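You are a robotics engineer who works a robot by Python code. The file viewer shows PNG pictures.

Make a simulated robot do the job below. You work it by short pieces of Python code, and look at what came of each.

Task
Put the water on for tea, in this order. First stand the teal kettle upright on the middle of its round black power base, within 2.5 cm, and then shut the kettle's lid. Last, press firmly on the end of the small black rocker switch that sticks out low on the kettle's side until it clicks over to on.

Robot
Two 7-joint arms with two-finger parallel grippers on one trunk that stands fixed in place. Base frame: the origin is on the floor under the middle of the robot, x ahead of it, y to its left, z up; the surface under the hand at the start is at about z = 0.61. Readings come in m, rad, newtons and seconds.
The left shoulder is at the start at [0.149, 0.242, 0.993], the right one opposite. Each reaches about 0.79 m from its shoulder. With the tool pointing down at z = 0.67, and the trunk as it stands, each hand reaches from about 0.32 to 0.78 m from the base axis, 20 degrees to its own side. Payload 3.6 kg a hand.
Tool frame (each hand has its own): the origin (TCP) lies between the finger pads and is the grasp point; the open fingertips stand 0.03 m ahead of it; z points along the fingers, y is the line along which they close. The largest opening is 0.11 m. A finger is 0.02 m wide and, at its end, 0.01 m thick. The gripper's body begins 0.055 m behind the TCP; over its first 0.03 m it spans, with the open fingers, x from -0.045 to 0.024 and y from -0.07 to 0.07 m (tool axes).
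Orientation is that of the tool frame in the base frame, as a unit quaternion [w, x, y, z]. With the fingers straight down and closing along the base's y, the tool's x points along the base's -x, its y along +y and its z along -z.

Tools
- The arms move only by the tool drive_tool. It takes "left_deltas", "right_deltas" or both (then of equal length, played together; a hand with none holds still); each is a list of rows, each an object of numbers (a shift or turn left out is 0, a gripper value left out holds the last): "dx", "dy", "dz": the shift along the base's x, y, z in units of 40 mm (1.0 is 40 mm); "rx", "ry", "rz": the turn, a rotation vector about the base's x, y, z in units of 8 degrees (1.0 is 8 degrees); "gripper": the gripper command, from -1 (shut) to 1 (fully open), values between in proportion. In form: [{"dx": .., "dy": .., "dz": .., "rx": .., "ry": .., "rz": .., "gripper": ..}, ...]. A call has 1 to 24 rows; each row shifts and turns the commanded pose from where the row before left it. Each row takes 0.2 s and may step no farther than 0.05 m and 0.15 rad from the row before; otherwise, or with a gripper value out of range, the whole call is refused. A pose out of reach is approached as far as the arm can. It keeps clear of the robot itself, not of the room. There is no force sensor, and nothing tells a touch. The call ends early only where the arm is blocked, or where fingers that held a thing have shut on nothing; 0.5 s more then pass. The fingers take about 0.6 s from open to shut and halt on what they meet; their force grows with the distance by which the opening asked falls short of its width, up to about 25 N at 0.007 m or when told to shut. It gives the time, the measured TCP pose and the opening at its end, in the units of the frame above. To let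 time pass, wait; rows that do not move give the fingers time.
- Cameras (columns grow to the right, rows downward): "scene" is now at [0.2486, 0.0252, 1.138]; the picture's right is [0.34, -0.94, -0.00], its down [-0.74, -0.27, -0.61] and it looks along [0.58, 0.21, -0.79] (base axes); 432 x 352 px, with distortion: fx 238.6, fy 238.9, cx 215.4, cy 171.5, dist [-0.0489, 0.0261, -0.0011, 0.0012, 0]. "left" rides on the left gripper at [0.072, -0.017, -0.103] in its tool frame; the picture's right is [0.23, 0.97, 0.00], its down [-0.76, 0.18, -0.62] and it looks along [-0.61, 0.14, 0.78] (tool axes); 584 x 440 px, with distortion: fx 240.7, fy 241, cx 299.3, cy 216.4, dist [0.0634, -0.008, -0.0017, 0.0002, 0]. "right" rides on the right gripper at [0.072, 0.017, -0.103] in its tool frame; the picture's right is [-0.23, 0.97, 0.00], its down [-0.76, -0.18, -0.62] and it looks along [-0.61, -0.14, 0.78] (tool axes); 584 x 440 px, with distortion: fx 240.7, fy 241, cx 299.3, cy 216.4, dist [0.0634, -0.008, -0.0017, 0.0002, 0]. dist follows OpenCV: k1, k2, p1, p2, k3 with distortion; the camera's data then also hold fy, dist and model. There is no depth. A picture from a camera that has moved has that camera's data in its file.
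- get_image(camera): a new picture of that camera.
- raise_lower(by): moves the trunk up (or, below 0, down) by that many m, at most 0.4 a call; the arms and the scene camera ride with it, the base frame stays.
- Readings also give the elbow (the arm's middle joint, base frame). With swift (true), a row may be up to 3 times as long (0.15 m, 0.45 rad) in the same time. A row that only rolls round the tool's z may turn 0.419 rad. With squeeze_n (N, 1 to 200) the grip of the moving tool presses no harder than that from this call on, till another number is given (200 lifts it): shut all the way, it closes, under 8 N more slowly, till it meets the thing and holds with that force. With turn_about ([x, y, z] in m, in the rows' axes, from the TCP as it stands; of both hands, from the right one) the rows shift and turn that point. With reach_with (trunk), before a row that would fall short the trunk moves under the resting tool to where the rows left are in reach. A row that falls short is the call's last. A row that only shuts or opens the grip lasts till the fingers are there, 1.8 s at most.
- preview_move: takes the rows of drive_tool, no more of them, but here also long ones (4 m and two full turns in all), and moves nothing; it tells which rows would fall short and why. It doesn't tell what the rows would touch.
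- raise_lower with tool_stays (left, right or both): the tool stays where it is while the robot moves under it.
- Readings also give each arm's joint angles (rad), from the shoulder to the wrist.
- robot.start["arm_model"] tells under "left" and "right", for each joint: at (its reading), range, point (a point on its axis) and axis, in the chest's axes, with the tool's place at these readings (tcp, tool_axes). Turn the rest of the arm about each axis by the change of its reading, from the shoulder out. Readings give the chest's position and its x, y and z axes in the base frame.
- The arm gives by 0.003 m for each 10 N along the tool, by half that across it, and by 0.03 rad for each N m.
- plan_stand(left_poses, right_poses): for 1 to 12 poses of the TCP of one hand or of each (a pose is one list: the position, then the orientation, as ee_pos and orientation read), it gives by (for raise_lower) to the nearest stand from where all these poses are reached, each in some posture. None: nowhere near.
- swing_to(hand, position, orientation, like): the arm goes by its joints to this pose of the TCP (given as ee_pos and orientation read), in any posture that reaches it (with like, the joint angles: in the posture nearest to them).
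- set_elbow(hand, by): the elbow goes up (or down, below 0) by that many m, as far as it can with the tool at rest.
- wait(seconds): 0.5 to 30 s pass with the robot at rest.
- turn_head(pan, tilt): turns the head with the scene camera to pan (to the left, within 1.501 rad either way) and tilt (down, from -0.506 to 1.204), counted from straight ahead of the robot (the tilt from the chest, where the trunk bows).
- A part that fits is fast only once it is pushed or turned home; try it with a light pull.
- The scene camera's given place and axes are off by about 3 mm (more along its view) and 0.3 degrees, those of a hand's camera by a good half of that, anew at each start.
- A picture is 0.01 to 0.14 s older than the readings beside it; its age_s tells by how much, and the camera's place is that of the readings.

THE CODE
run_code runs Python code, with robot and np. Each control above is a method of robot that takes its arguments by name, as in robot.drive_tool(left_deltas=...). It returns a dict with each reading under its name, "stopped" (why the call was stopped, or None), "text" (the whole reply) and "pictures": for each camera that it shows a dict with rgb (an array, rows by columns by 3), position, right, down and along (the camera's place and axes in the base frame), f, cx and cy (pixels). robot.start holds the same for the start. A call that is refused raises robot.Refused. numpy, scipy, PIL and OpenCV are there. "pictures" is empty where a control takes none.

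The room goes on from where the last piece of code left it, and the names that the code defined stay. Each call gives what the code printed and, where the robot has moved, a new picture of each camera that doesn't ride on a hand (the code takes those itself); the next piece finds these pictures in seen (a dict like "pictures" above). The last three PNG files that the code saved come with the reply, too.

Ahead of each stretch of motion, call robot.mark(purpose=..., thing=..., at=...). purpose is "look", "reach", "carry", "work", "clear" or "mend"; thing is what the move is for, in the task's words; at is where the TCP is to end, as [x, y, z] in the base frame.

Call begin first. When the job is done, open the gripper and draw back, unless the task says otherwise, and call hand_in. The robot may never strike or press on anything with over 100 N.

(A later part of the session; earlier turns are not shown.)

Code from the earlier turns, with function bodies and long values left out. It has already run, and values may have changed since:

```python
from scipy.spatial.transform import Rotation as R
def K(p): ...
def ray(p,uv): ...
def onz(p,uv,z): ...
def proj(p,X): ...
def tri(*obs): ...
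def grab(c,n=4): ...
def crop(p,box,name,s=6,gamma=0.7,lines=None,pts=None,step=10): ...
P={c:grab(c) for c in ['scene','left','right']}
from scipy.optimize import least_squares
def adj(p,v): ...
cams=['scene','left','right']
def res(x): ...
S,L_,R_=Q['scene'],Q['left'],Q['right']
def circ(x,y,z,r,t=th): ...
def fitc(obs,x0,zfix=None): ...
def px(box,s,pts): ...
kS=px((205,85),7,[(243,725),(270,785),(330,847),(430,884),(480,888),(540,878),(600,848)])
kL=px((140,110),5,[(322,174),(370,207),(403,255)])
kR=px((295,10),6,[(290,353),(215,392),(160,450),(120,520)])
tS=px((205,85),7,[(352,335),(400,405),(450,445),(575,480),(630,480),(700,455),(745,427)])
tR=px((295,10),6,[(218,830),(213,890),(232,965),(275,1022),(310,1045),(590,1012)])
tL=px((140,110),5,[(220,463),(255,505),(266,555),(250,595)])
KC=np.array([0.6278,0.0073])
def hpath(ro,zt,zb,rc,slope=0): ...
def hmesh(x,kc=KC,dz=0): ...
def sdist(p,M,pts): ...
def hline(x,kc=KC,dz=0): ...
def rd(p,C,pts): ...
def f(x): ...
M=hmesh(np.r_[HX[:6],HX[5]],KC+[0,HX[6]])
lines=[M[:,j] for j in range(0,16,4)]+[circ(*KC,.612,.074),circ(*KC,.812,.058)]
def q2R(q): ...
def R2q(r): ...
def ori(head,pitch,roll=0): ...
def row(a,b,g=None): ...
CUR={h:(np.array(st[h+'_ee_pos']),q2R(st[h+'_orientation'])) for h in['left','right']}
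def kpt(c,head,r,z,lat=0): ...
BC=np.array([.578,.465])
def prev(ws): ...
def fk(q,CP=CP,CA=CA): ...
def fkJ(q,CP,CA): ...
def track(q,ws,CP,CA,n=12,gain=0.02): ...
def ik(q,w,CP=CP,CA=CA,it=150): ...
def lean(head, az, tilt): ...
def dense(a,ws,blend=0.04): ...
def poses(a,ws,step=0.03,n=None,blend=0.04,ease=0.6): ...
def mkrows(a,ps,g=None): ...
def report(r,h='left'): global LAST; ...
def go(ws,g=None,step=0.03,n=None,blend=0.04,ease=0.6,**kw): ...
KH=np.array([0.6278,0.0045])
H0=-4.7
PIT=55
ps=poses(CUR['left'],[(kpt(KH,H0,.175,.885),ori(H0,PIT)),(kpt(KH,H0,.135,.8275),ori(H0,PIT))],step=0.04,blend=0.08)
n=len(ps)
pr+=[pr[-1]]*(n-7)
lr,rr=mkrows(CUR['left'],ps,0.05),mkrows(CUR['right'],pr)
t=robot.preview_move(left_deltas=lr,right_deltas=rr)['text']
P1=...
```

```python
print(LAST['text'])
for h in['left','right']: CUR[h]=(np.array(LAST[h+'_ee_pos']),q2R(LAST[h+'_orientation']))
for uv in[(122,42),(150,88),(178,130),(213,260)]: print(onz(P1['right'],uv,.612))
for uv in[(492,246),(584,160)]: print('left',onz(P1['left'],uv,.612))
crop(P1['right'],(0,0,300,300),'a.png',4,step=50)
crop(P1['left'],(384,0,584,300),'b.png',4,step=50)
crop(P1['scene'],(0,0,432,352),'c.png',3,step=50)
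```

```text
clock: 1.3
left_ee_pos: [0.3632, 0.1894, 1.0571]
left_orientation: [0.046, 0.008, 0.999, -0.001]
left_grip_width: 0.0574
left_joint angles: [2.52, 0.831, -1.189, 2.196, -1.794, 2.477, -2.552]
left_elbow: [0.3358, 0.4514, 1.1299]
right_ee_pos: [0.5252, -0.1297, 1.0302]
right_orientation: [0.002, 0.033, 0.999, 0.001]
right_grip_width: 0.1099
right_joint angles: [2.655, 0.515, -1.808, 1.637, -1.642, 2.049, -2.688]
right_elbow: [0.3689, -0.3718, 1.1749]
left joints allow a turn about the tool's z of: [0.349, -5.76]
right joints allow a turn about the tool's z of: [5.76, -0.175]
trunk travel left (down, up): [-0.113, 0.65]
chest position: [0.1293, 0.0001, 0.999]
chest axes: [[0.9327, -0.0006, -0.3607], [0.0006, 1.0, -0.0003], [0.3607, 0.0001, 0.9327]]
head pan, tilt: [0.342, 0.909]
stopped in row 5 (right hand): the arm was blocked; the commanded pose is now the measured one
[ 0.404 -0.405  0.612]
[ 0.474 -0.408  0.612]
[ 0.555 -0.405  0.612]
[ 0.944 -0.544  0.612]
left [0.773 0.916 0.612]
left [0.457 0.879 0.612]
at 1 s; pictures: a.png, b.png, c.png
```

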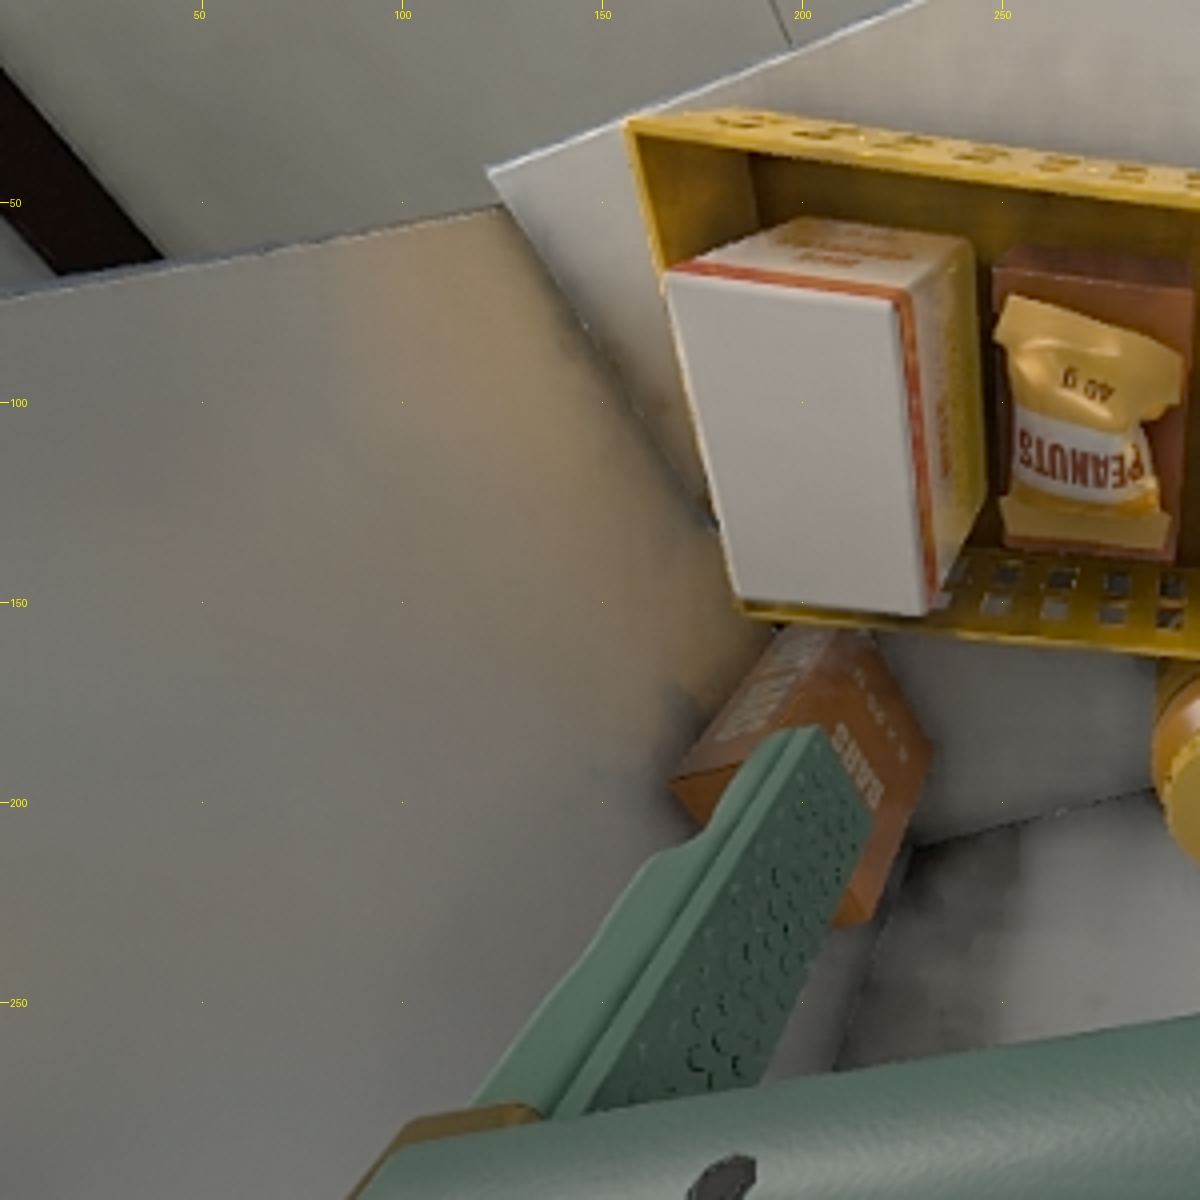

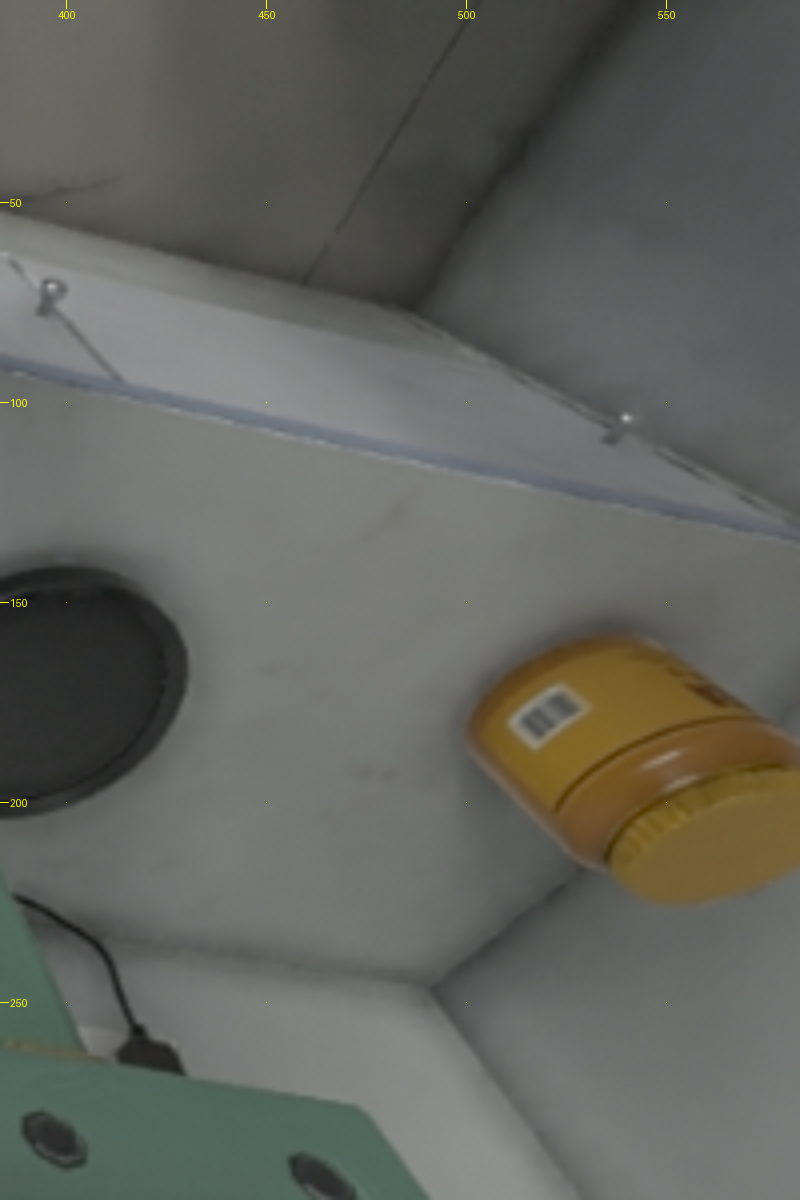

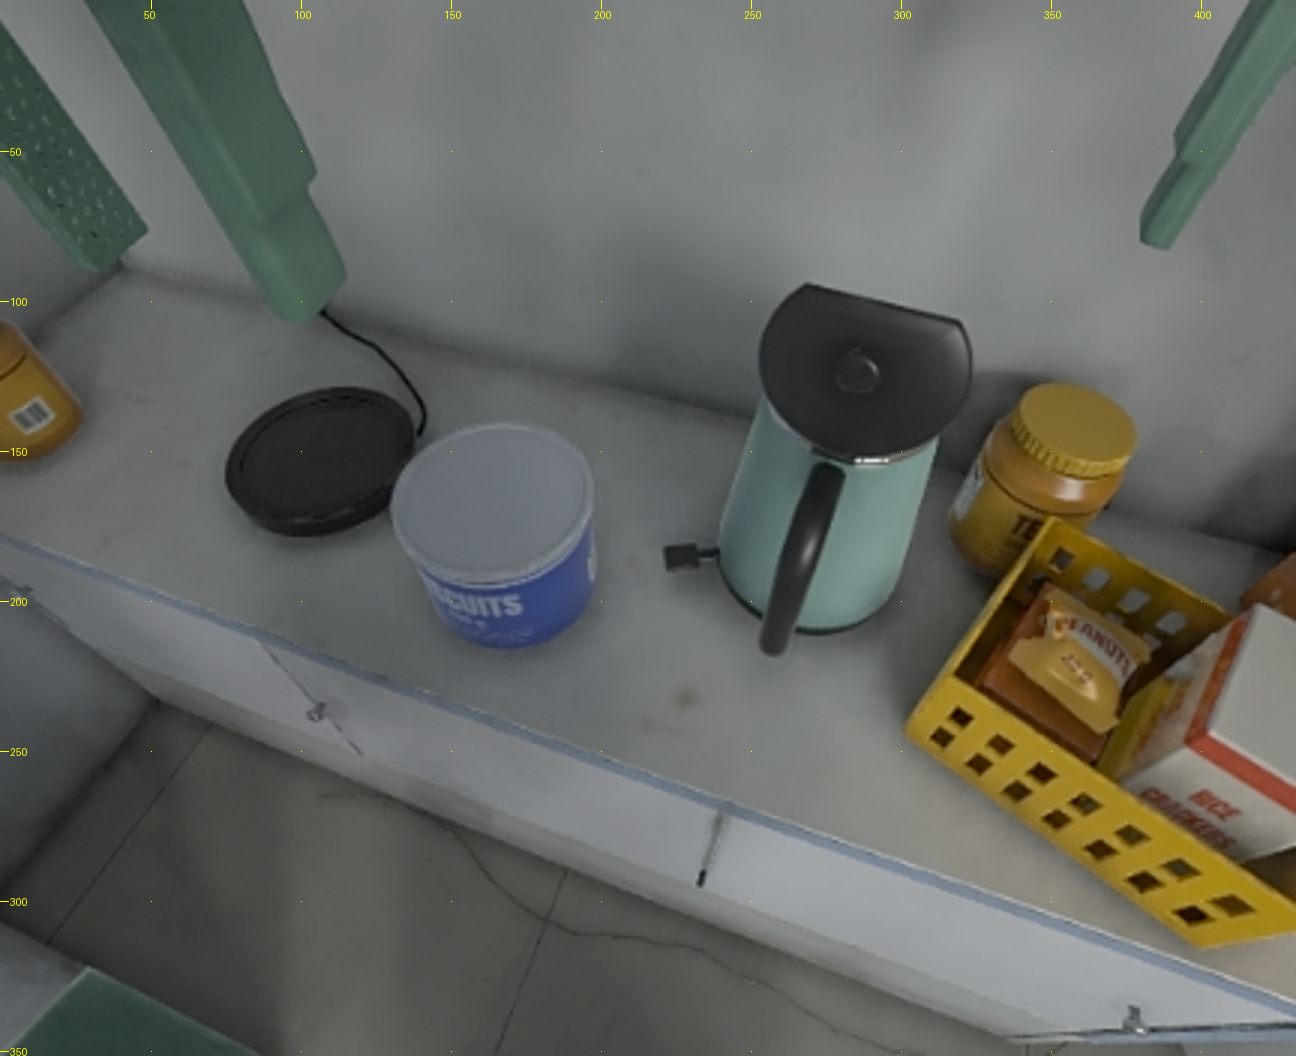

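```python
tg=(CUR['right'][0]+[.005,.02,0],ori(-2.5,90))
robot.mark(purpose='mend',thing='right elbow clear of the tall cabinet',at=list(map(float,tg[0])))
r=robot.drive_tool(right_deltas=mkrows(CUR['right'],poses(CUR['right'],[tg],n=2)));CUR['right']=tg;report(r,'right');print(r['right_elbow'],r['chest axes'])
robot.mark(purpose='look',thing='room above the kettle and its power base',at=list(map(float,CUR['left'][0])))
r=robot.turn_head(pan=0.6,tilt=0.45);print(r['text'])
P2={c:grab(c) for c in cams}
crop(P2['scene'],(0,0,432,352),'c.png',3,step=50)
```

```text
stopped None t 2.3 pos [0.5308, -0.11, 1.0292] err mm [ 0.6 -0.3 -1. ] rot err deg [-0.002 -0.115  0.208] grip 0.1099 q [2.641, 0.454, -1.796, 1.588, -1.635, 2.046, -2.698] chest [0.1317, -0.0013, 1.0]
[0.3797, -0.352, 1.1764] [[0.9324, 0.0, -0.3615], [0.0, 1.0, 0.0], [0.3615, 0.0, 0.9324]]
clock: 3.6
left_ee_pos: [0.364, 0.1899, 1.0577]
left_orientation: [0.045, 0.006, 0.999, -0.001]
left_grip_width: 0.0574
left_joint angles: [2.52, 0.833, -1.19, 2.196, -1.794, 2.478, -2.552]
left_elbow: [0.3358, 0.4514, 1.1299]
right_ee_pos: [0.5306, -0.1108, 1.0304]
right_orientation: [0.001, 0.02, 1.0, 0.001]
right_grip_width: 0.1099
right_joint angles: [2.641, 0.452, -1.798, 1.583, -1.635, 2.046, -2.7]
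right_elbow: [0.3786, -0.3532, 1.1763]
trunk travel left (down, up): [-0.113, 0.65]
chest position: [0.1317, -0.0011, 1.0]
chest axes: [[0.9324, 0.0, -0.3615], [0.0, 1.0, -0.0001], [0.3615, 0.0001, 0.9324]]
head pan, tilt: [0.599, 0.452]
at 4 s; pictures: scene, c.png
```

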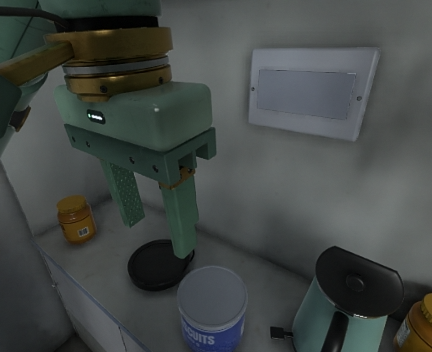

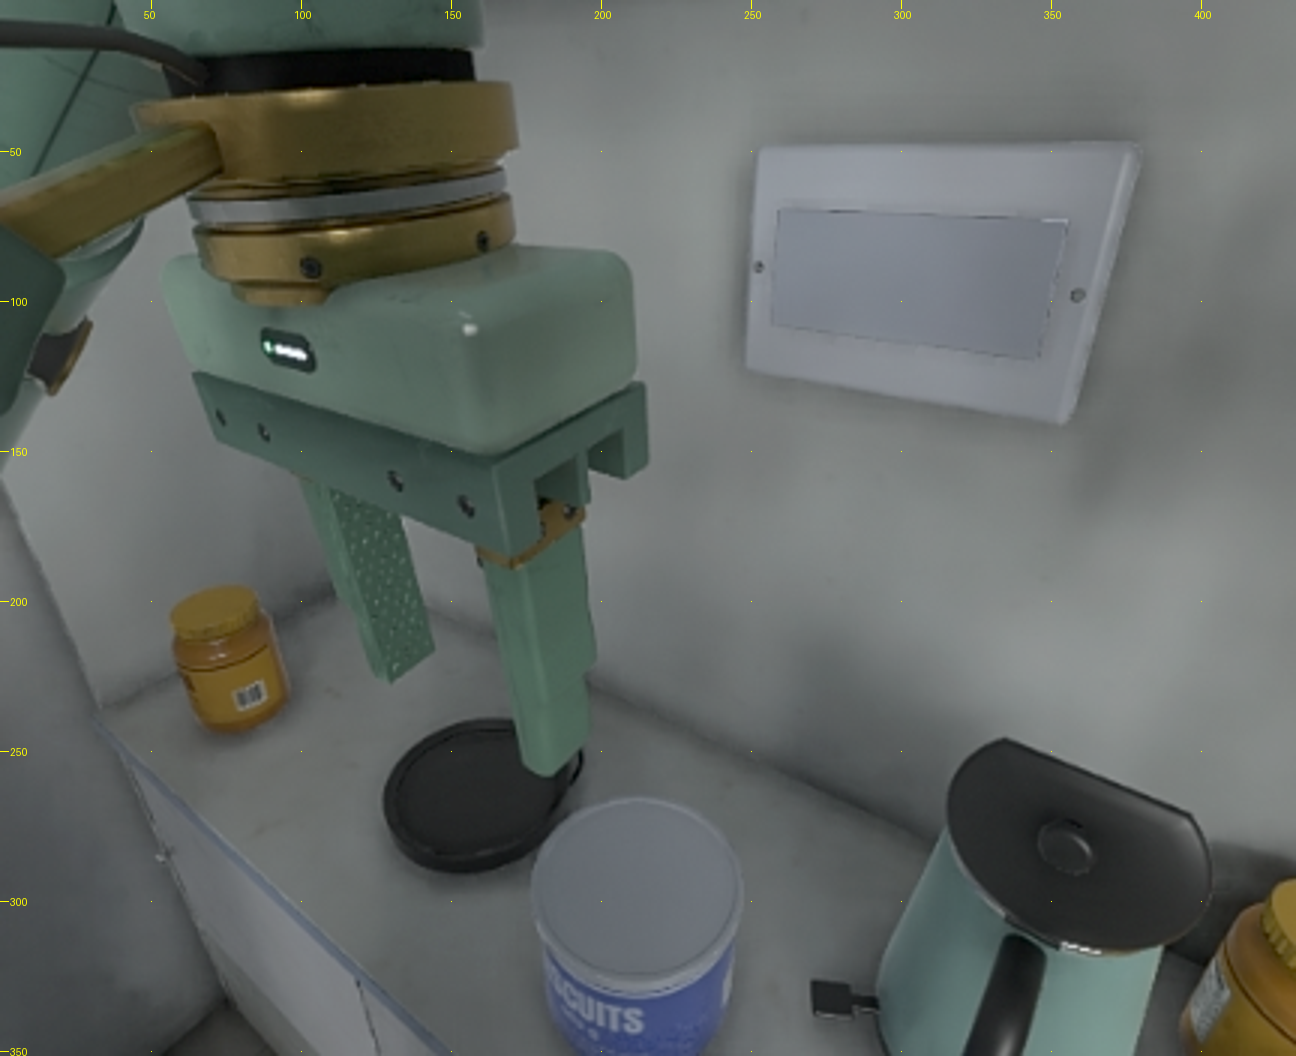

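```python
CUR['left']=(np.array(r['left_ee_pos']),q2R(r['left_orientation']))
pg=(kpt(KH,H0,.135,.8275),ori(H0,PIT))
robot.mark(purpose='reach',thing='teal kettle',at=list(map(float,pg[0])))
r=go([(kpt(KH,H0,.175,.885),ori(H0,PIT)),pg],step=0.04,blend=0.08)
P3={c:grab(c) for c in cams}
crop(P3['left'],(0,0,584,440),'a.png',2,lines=lines,step=50)
crop(P3['right'],(300,0,584,220),'b.png',4,lines=lines,step=50)
```

```text
stopped None t 7.2 pos [0.4927, 0.0171, 0.8262] err mm [-0.554  1.538 -1.3  ] rot err deg [-0.203  0.423  0.063] grip 0.0574 q [2.204, 0.264, -1.826, 2.22, -2.606, 1.765, -1.737] chest [0.1318, -0.0012, 0.9998]
at 7 s; pictures: scene, a.png, b.png
```

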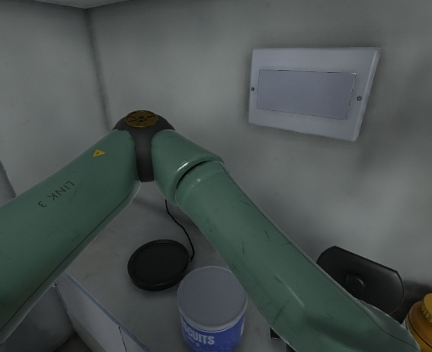

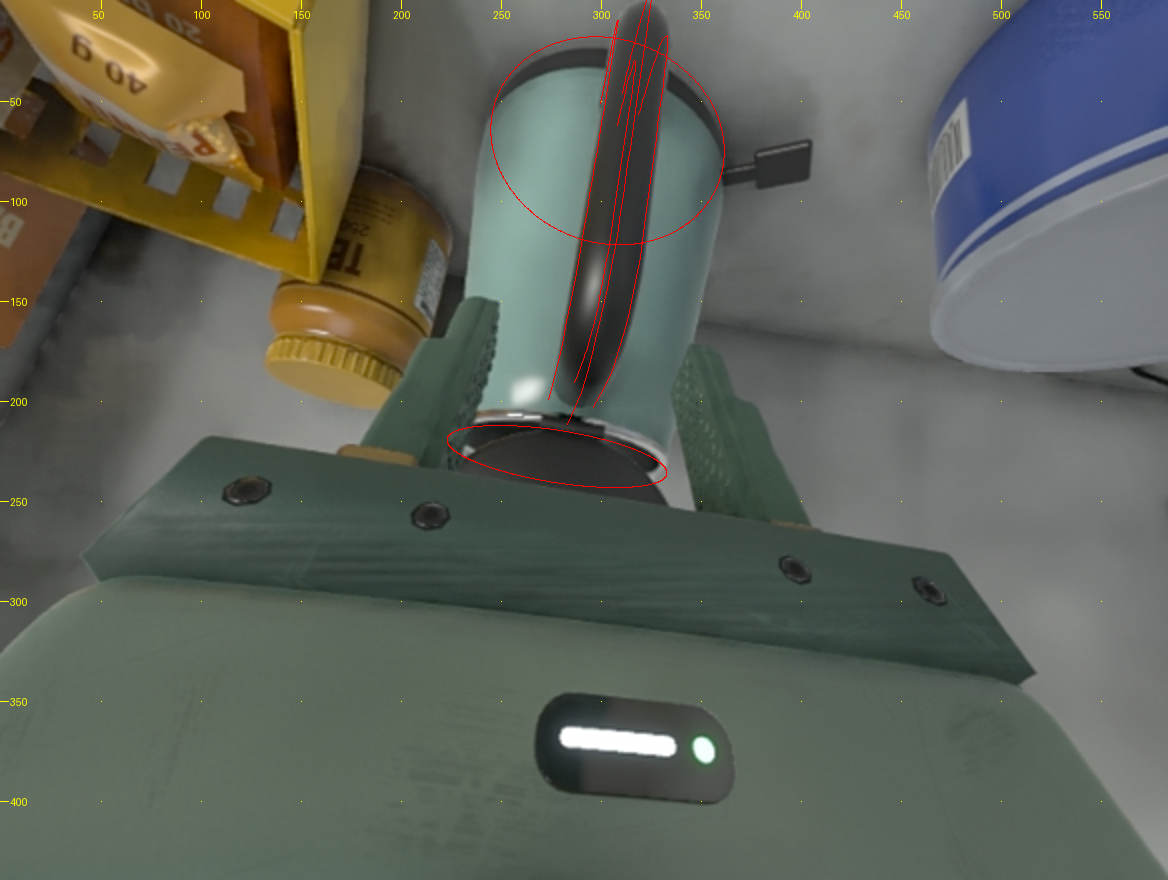

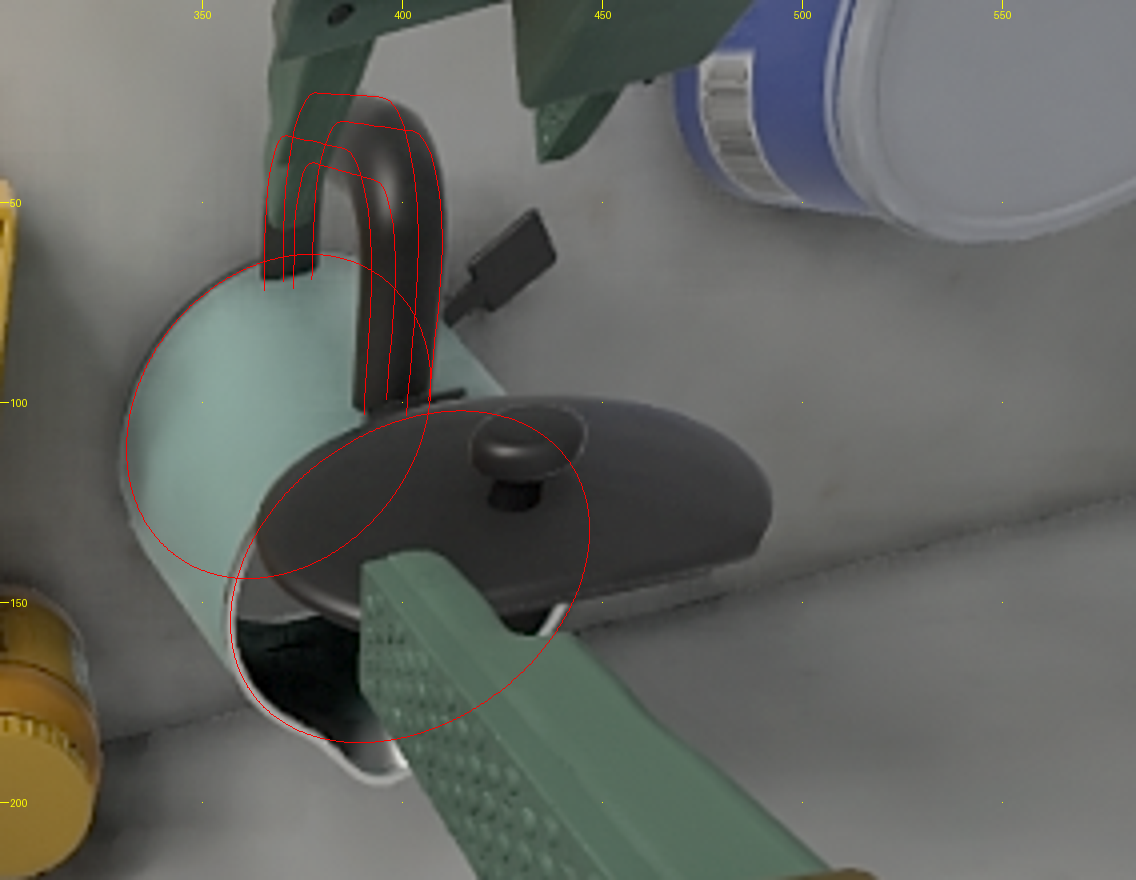

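```python
crop(P3['left'],(215,0,415,130),'a.png',6)
crop(P3['left'],(205,120,385,260),'b.png',6)
crop(P2['left'],(340,125,445,220),'c.png',10,gamma=.55)
```

```text
at 7 s; pictures: a.png, b.png, c.png
```

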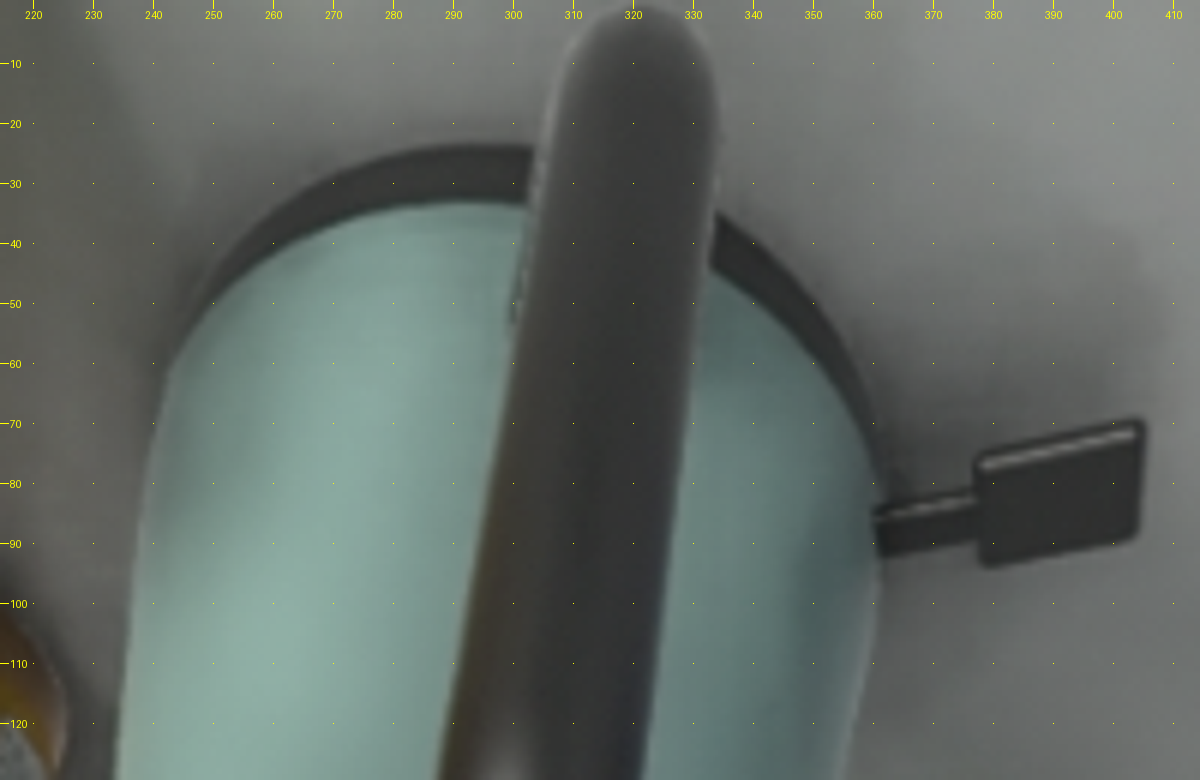

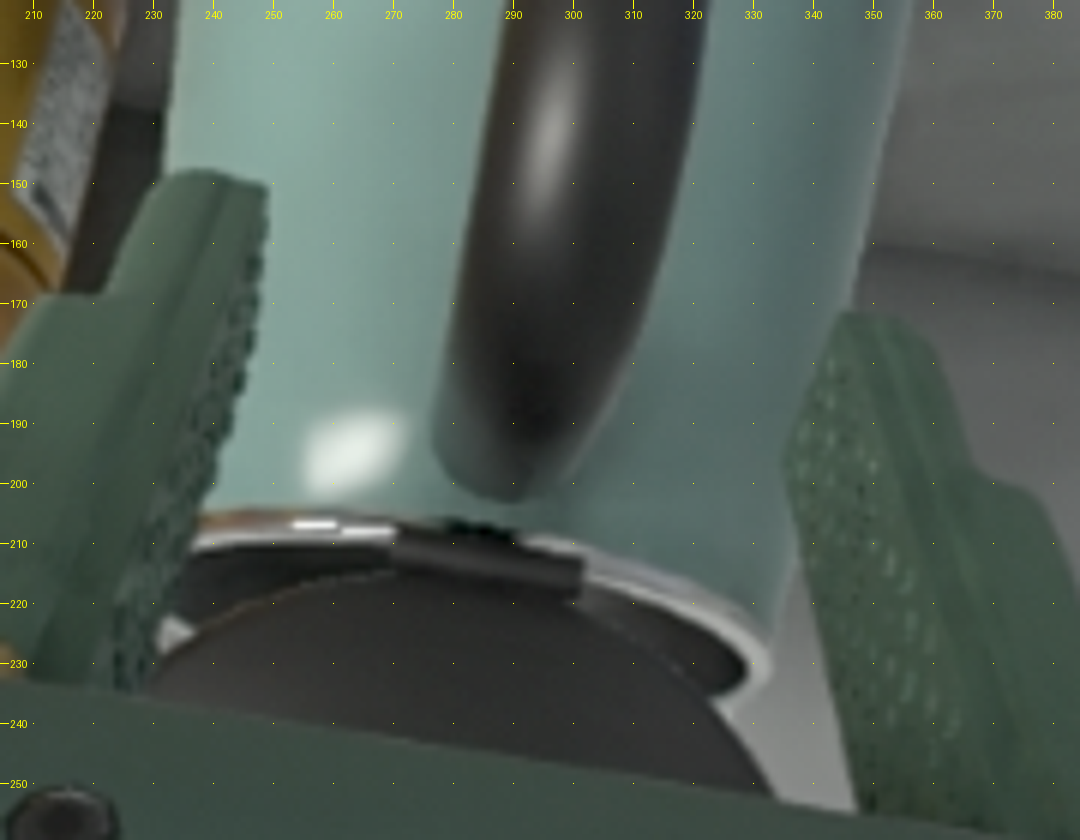

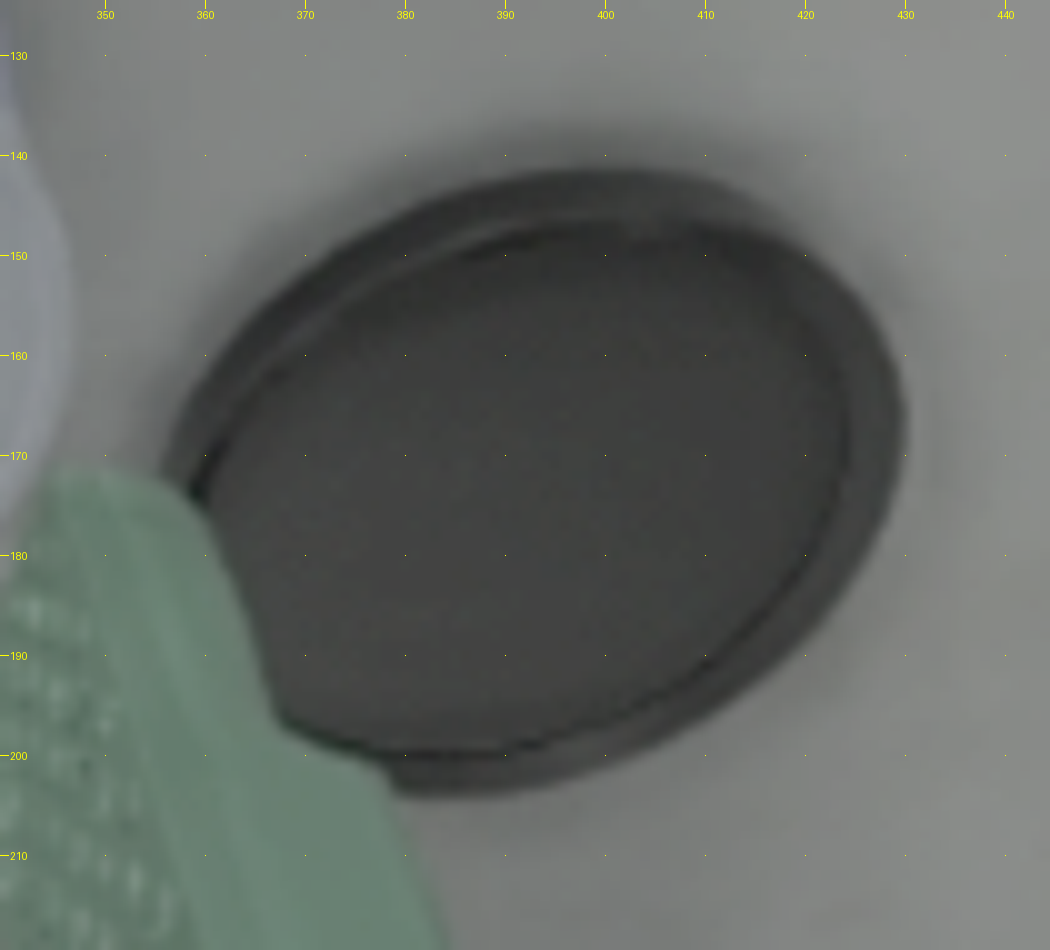

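```python
np.set_printoptions(precision=4)
L3=P3['left'];R3=P3['right']
def tool(r=None,h='left'):
    r=r or LAST;return np.array(r[h+'_ee_pos']),q2R(r[h+'_orientation'])
T3=tool()
print(proj(L3,T3[0]+T3[1].apply([[.01,-.0287,.03],[.01,.0287,.03],[-.01,.0287,.03]])))
kL3=px((215,0),6,[(215,270),(260,218),(330,174),(400,151),(470,143),(530,146),(718,210),(780,263),(830,330)])
for RR,LL in((R_,L_),(P['right'],P['left'])):
    print('bot',fitc([(S,kS),(LL,kL),(RR,kR),(L3,kL3)],[.63,0,.615,.07]))
    tL3=px((205,120),6,[(200,527),(300,520),(380,524),(550,545),(650,572),(730,615),(768,665),(745,693)])
    print('top',fitc([(S,tS),(LL,tL),(RR,tR),(L3,tL3)],[.627,0.008,.807,.058]))
    print('hingeL',tri((S,(270.5,149.5)),(RR,(384,104)),(L3,(301.7,215.5))))
    print('sw1',tri((S,(222,189.5)),(RR,(410.5,59.5)),(L3,(405.3,70.5))))
    print('sw2',tri((S,(220.7,182)),(RR,(416,71.5)),(L3,(404,89))))
    print('sw3',tri((RR,(400.5,83.7)),(L3,(378,94))))
    print('sw4',tri((RR,(394.3,72.7)),(L3,(377,76.5))))
    print('root top',tri((S,(276,153.7)),(RR,(368.5,106)),(L3,(288,202.5))))
# cone radius from silhouettes
def axd(p,uv,c=KC):
    d=ray(p,uv);o=p['position'];t=((c-o[:2])@d[:2])/(d[:2]@d[:2]);X=o+t*d;return round(float(np.linalg.norm(X[:2]-c)),4),round(float(X[2]),3)
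print([axd(L3,uv) for uv in[(238.5,80),(236,100),(233.8,125),(231.5,146),(360.5,105),(356,125),(348.5,160),(335.5,220)]])
print([axd(R_,uv) for uv in[(310.3,120),(316,138),(327,160),(392,91),(398,104)]])
print([axd(S,uv) for uv in[(239,180),(246,155),(253,133),(300,190),(307,166),(312,147)]])
```

```text
[[254.9496 147.5066]
 [348.8642 168.0238]
 [338.1298 194.8   ]]
bot (array([0.6268, 0.0074, 0.6221, 0.0757]), array([ 0.3, -0.2,  0.9,  0.2,  0.4,  0.5,  1.2,  1.9,  2.3, -0.6, -0.6,  0. , -0.3, -0. , -0.6, -0.3, -0.3, -0.3, -0.5, -0.6, -0.4, -1. , -1.8,  0. ]))
top (array([0.633 , 0.0077, 0.804 , 0.0574]), array([ 2.1, -0.7, -0.1, -0.6, -0. , -0.8,  1.7, -1.5, -1.6, -2.4, -1.8,  0.1, -0.2, -0.3,  0. ,  0. ,  1.6, -0.5, -0.9, -0.9,  1.9,  2.6,  0.4,  0.3,  1.4,
        0. ]))
hingeL (array([0.5698, 0.0249, 0.8101]), [array([-0.5,  0.2]), array([-0.4,  0.4]), array([-0.5,  0.6])])
sw1 (array([0.5652, 0.1128, 0.6372]), [array([0.3, 0.1]), array([-0.3,  0.3]), array([ 1.5, -0.1])])
sw2 (array([0.5852, 0.1228, 0.6386]), [array([0.4, 0. ]), array([-0.3,  0.3]), array([ 1.6, -0.2])])
sw3 (array([0.5968, 0.097 , 0.6403]), [array([-0.5,  0.1]), array([0.6, 0.2])])
sw4 (array([0.5774, 0.0869, 0.6379]), [array([-0.3,  0.1]), array([0.4, 0.2])])
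root top (array([0.5717, 0.0111, 0.7996]), [array([0.3, 0.9]), array([1.7, 0.6]), array([-1.1,  0.3])])
bot (array([0.6267, 0.0074, 0.6236, 0.0765]), array([-0.4, -0.6,  0.8,  0.1,  0.3,  0.2,  0.7,  2.2,  2.9,  0.1, -0.9,  0.3,  0.3,  0.9, -1.1, -0.5, -0.4, -0.3, -0.4, -0.5, -0.4, -1.1, -2.1,  0. ]))
top (array([0.6333, 0.0074, 0.804 , 0.0579]), array([ 1.9, -0.8, -0.2, -0.9, -0.4, -1.3,  1. , -0.6, -0.6, -1.7, -1.5,  0.9,  0.6,  0.3,  0.3,  0.1, -0. , -0.9, -1.1, -1.1,  1.9,  2.6,  0.4,  0.1,  1. ,
        0. ]))
hingeL (array([0.57  , 0.0245, 0.8098]), [array([-0.3,  0.3]), array([0.4, 0.3]), array([-0.9,  0.3])])
sw1 (array([0.5654, 0.1124, 0.6368]), [array([0.5, 0.2]), array([0.4, 0.2]), array([ 1. , -0.3])])
sw2 (array([0.5854, 0.1224, 0.6381]), [array([0.6, 0.1]), array([0.4, 0.2]), array([ 1.2, -0.4])])
sw3 (array([0.5967, 0.0962, 0.6401]), [array([ 0., -0.]), array([-0., -0.])])
sw4 (array([0.5774, 0.0861, 0.6377]), [array([ 0.2, -0.1]), array([-0.3, -0.1])])
root top (array([0.5718, 0.0107, 0.7994]), [array([0.5, 1. ]), array([2.5, 0.5]), array([-1.6,  0. ])])
[(0.0755, 0.651), (0.0731, 0.677), (0.0693, 0.707), (0.0666, 0.732), (0.0754, 0.651), (0.0722, 0.678), (0.0672, 0.723), (0.0591, 0.794)]
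[(0.0784, 0.631), (0.0723, 0.722), (0.0612, 0.803), (0.0696, 0.737), (0.0623, 0.776)]
[(0.0766, 0.627), (0.0685, 0.726), (0.0612, 0.795), (0.0766, 0.663), (0.0671, 0.745), (0.0601, 0.799)]
at 7 s; pictures: none, as the robot has not moved
```

```python
KC=np.array([.628,.0068]);H0=-4.5
gp=(kpt(KC,H0,.0907,.762),ori(H0,PIT))
robot.mark(purpose='reach',thing='teal kettle',at=list(map(float,gp[0])))
ps=poses(CUR['left'],[gp],n=6,ease=1.0)
rows=mkrows(CUR['left'],ps,[0.05,0,-.1,-.2,-.25,-.25])+[{'gripper':-1}]
r=robot.drive_tool(left_deltas=rows);CUR['left']=gp;report(r)
P4={c:grab(c) for c in cams};T4=tool()
lines=[M[:,j] for j in range(0,16,4)]+[circ(.627,.0074,.622,.0757),circ(*KC,.806,.059)]
crop(P4['left'],(0,0,584,440),'a.png',2,lines=lines[4:],step=50)
crop(P4['right'],(300,0,584,220),'b.png',4,lines=lines[4:],step=50)
```

```text
stopped None t 9.2 pos [0.5378, 0.014, 0.7629] err mm [0.2204 0.0838 0.9   ] rot err deg [-0.4654  0.0708  0.2655] grip 0.0239 q [2.1, 0.239, -1.97, 2.049, -2.693, 1.58, -1.693] chest [0.13, -0.0009, 0.998]
at 9 s; pictures: scene, a.png, b.png
```

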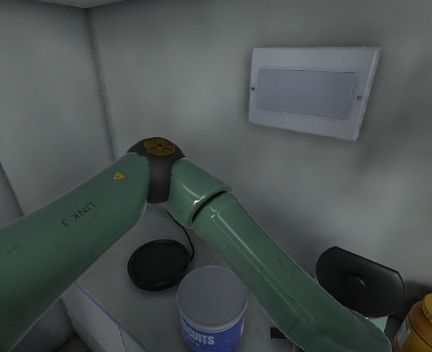

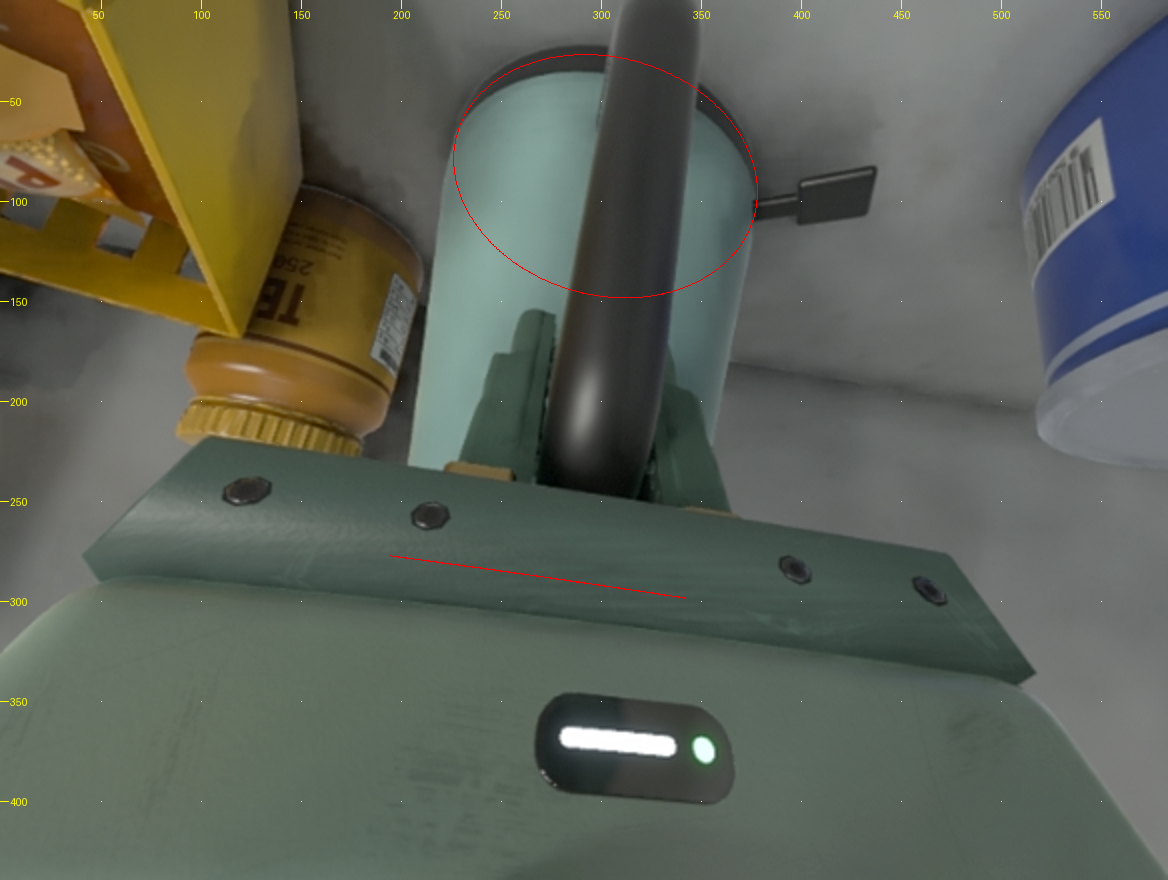

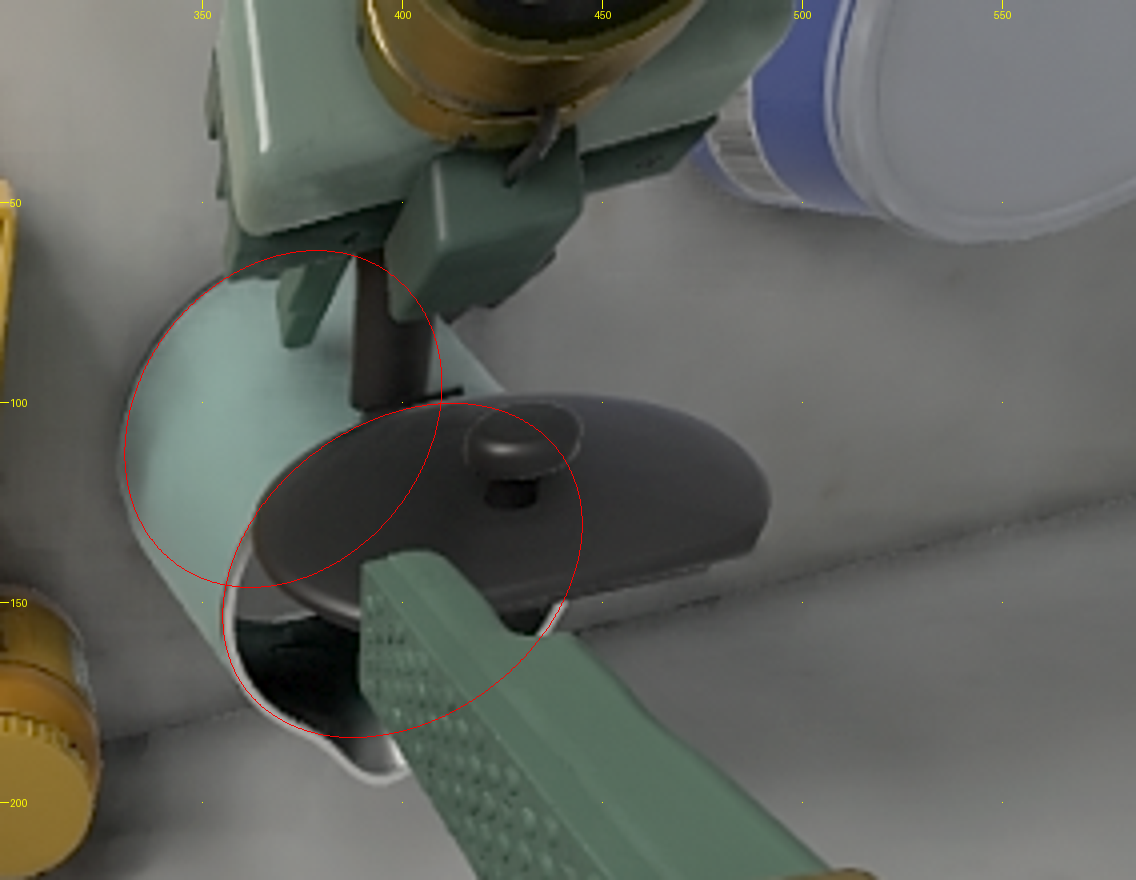

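```python
tg=(gp[0]+[0.0,.008,.05],gp[1])
robot.mark(purpose='carry',thing='teal kettle',at=list(map(float,tg[0])))
r=go([(gp[0]+[0,0,.02],gp[1]),tg],n=5,ease=1.0)
P5={c:grab(c) for c in cams};T5=tool()
crop(P5['left'],(0,0,584,440),'a.png',2,step=50)
crop(P5['right'],(300,0,584,220),'b.png',4,step=50)
```

```text
stopped None t 11.4 pos [0.5371, 0.0218, 0.8108] err mm [-0.4796 -0.1162 -1.2   ] rot err deg [-0.1496  0.7836  0.1163] grip 0.0239 q [2.206, 0.291, -1.901, 2.096, -2.56, 1.6, -1.772] chest [0.132, 0.0005, 0.9977]
at 11 s; pictures: scene, a.png, b.png
```

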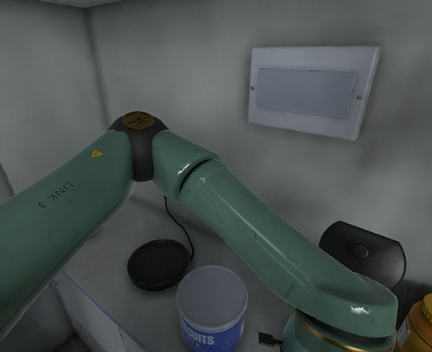

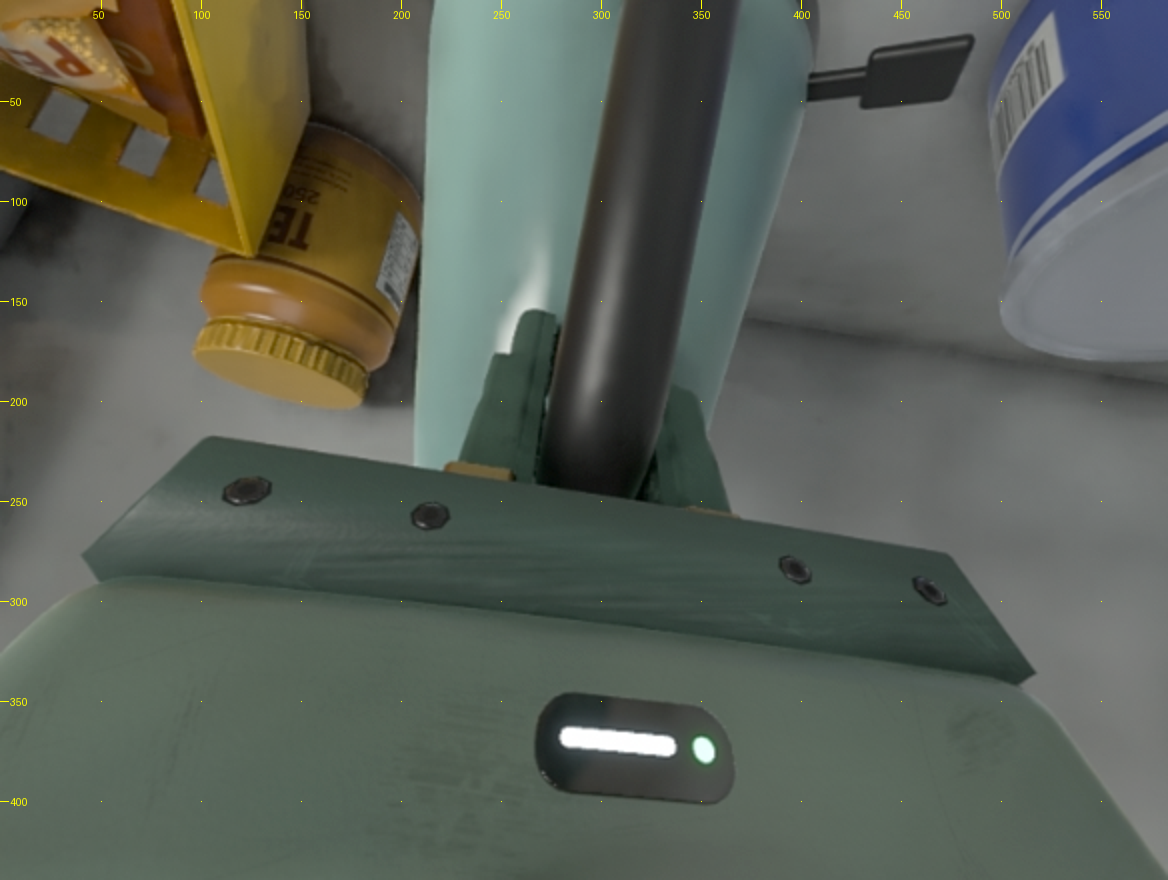

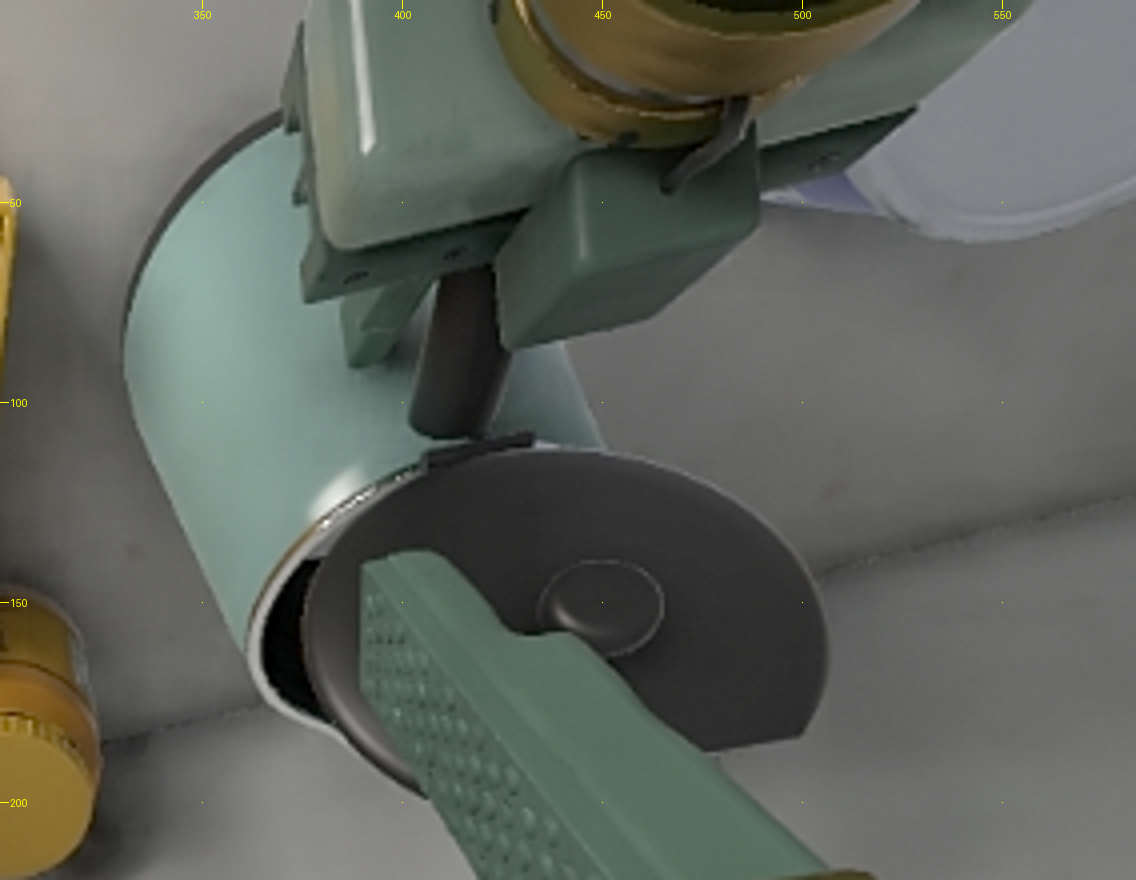

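```python
KP=dict(sw1=[0.5653,0.1126,0.637],sw2=[0.5853,0.1226,0.6383],sw3=[0.5967,0.0966,0.6402],sw4=[0.5774,0.0865,0.6378],hinge=[0.5699,0.0247,0.810],knob=[0.5577,0.0124,0.8885],lidL=[0.588,0.0507,0.913],lidR=[0.5791,-0.0298,0.9156],root=[0.5717,0.011,0.7995])
KP={k:np.array(v) for k,v in KP.items()};K0=np.array([.628,.0072,.617])
def kpose(obs,x0=None):
    def f(x): return np.concatenate([proj(p,x[:3]+R.from_rotvec(x[3:]).apply(KP[n]-K0))[0]-uv for p,n,uv in obs])
    s=least_squares(f,np.r_[K0,0,0,0] if x0 is None else x0);Rk=R.from_rotvec(s.x[3:])
    print('foot',s.x[:3],'rot',np.degrees(s.x[3:]),'up',Rk.apply([0,0,1]),'lowest',(s.x[:3]+Rk.apply(circ(0,0,0,.074)))[:,2].min(),np.round(s.fun,1));return s.x[:3],Rk
rb=lambda u,v:px((300,0),4,[(u,v)])[0];lb=lambda u,v:px((0,0),2,[(u,v)])[0]
l,rr_=P4['left'],P4['right']
K4=kpose([(l,'sw1',lb(877,168)),(l,'sw2',lb(867,215)),(l,'sw3',lb(798,225)),(l,'sw4',lb(799,180)),(rr_,'hinge',rb(463,391)),(rr_,'knob',rb(525,440)),(rr_,'lidL',rb(752,551))])
l,rr_=P5['left'],P5['right']
K5=kpose([(l,'sw1',lb(975,36)),(l,'sw2',lb(951,98)),(l,'sw3',lb(861,109)),(l,'sw4',lb(871,50)),(rr_,'hinge',rb(534,438)),(rr_,'knob',rb(602,607)),(rr_,'lidL',rb(802,736))])
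for Kx,Tx in((K4,T4),(K5,T5)):
    Rr=Tx[1].inv()*Kx[1];tr=Tx[1].inv().apply(Kx[0]-Tx[0]);print(tr,Rr.as_euler('yxz',degrees=True))
    for nm,pt in dict(tipup=[-.01,0,.03],tipdn=[.01,0,.03],tcp=[0,0,0],pinch=[0,0,-.028],palm=[0,0,-.055]).items():
        k=Rr.inv().apply(np.array(pt)-tr);print('  ',nm,np.hypot(k[0],k[1]).round(4),(k[2]+.617).round(4))
crop(P5['scene'],(230,190,432,352),'c.png',5)
```

```text
foot [0.6262 0.006  0.6139] rot [-0.4872  0.2262 -0.051 ] up [0.004  0.0085 1.    ] lowest 0.6132537617100917 [ 0.5  0.1  0.8 -1.2 -0.5 -0.2 -0.6  1.4 -1.   0.6  1.3 -0.7 -0.8  0.1]
foot [0.5734 0.0147 0.6399] rot [ 0.3881 17.5784 -1.4922] up [ 0.3019 -0.0106  0.9533] lowest 0.6175858739757605 [ 0.9  0.7  0.4 -1.8 -0.6 -0.8 -0.5  2.  -1.8  0.   1.4 -0.4 -0.7 -0.1]
[ 0.0126 -0.0002  0.1729] [-144.9156   -2.3808   -3.4419]
   tipup 0.0638 0.7469
   tipdn 0.0801 0.7354
   tcp 0.0892 0.7657
   pinch 0.1053 0.7886
   palm 0.1209 0.8106
[ 0.0658 -0.0037  0.1619] [-128.2253   -1.9066   -2.1555]
   tipup 0.0569 0.7582
   tipdn 0.0692 0.7424
   tcp 0.0866 0.7689
   pinch 0.1086 0.7862
   palm 0.1298 0.8029
at 11 s; pictures: c.png
```

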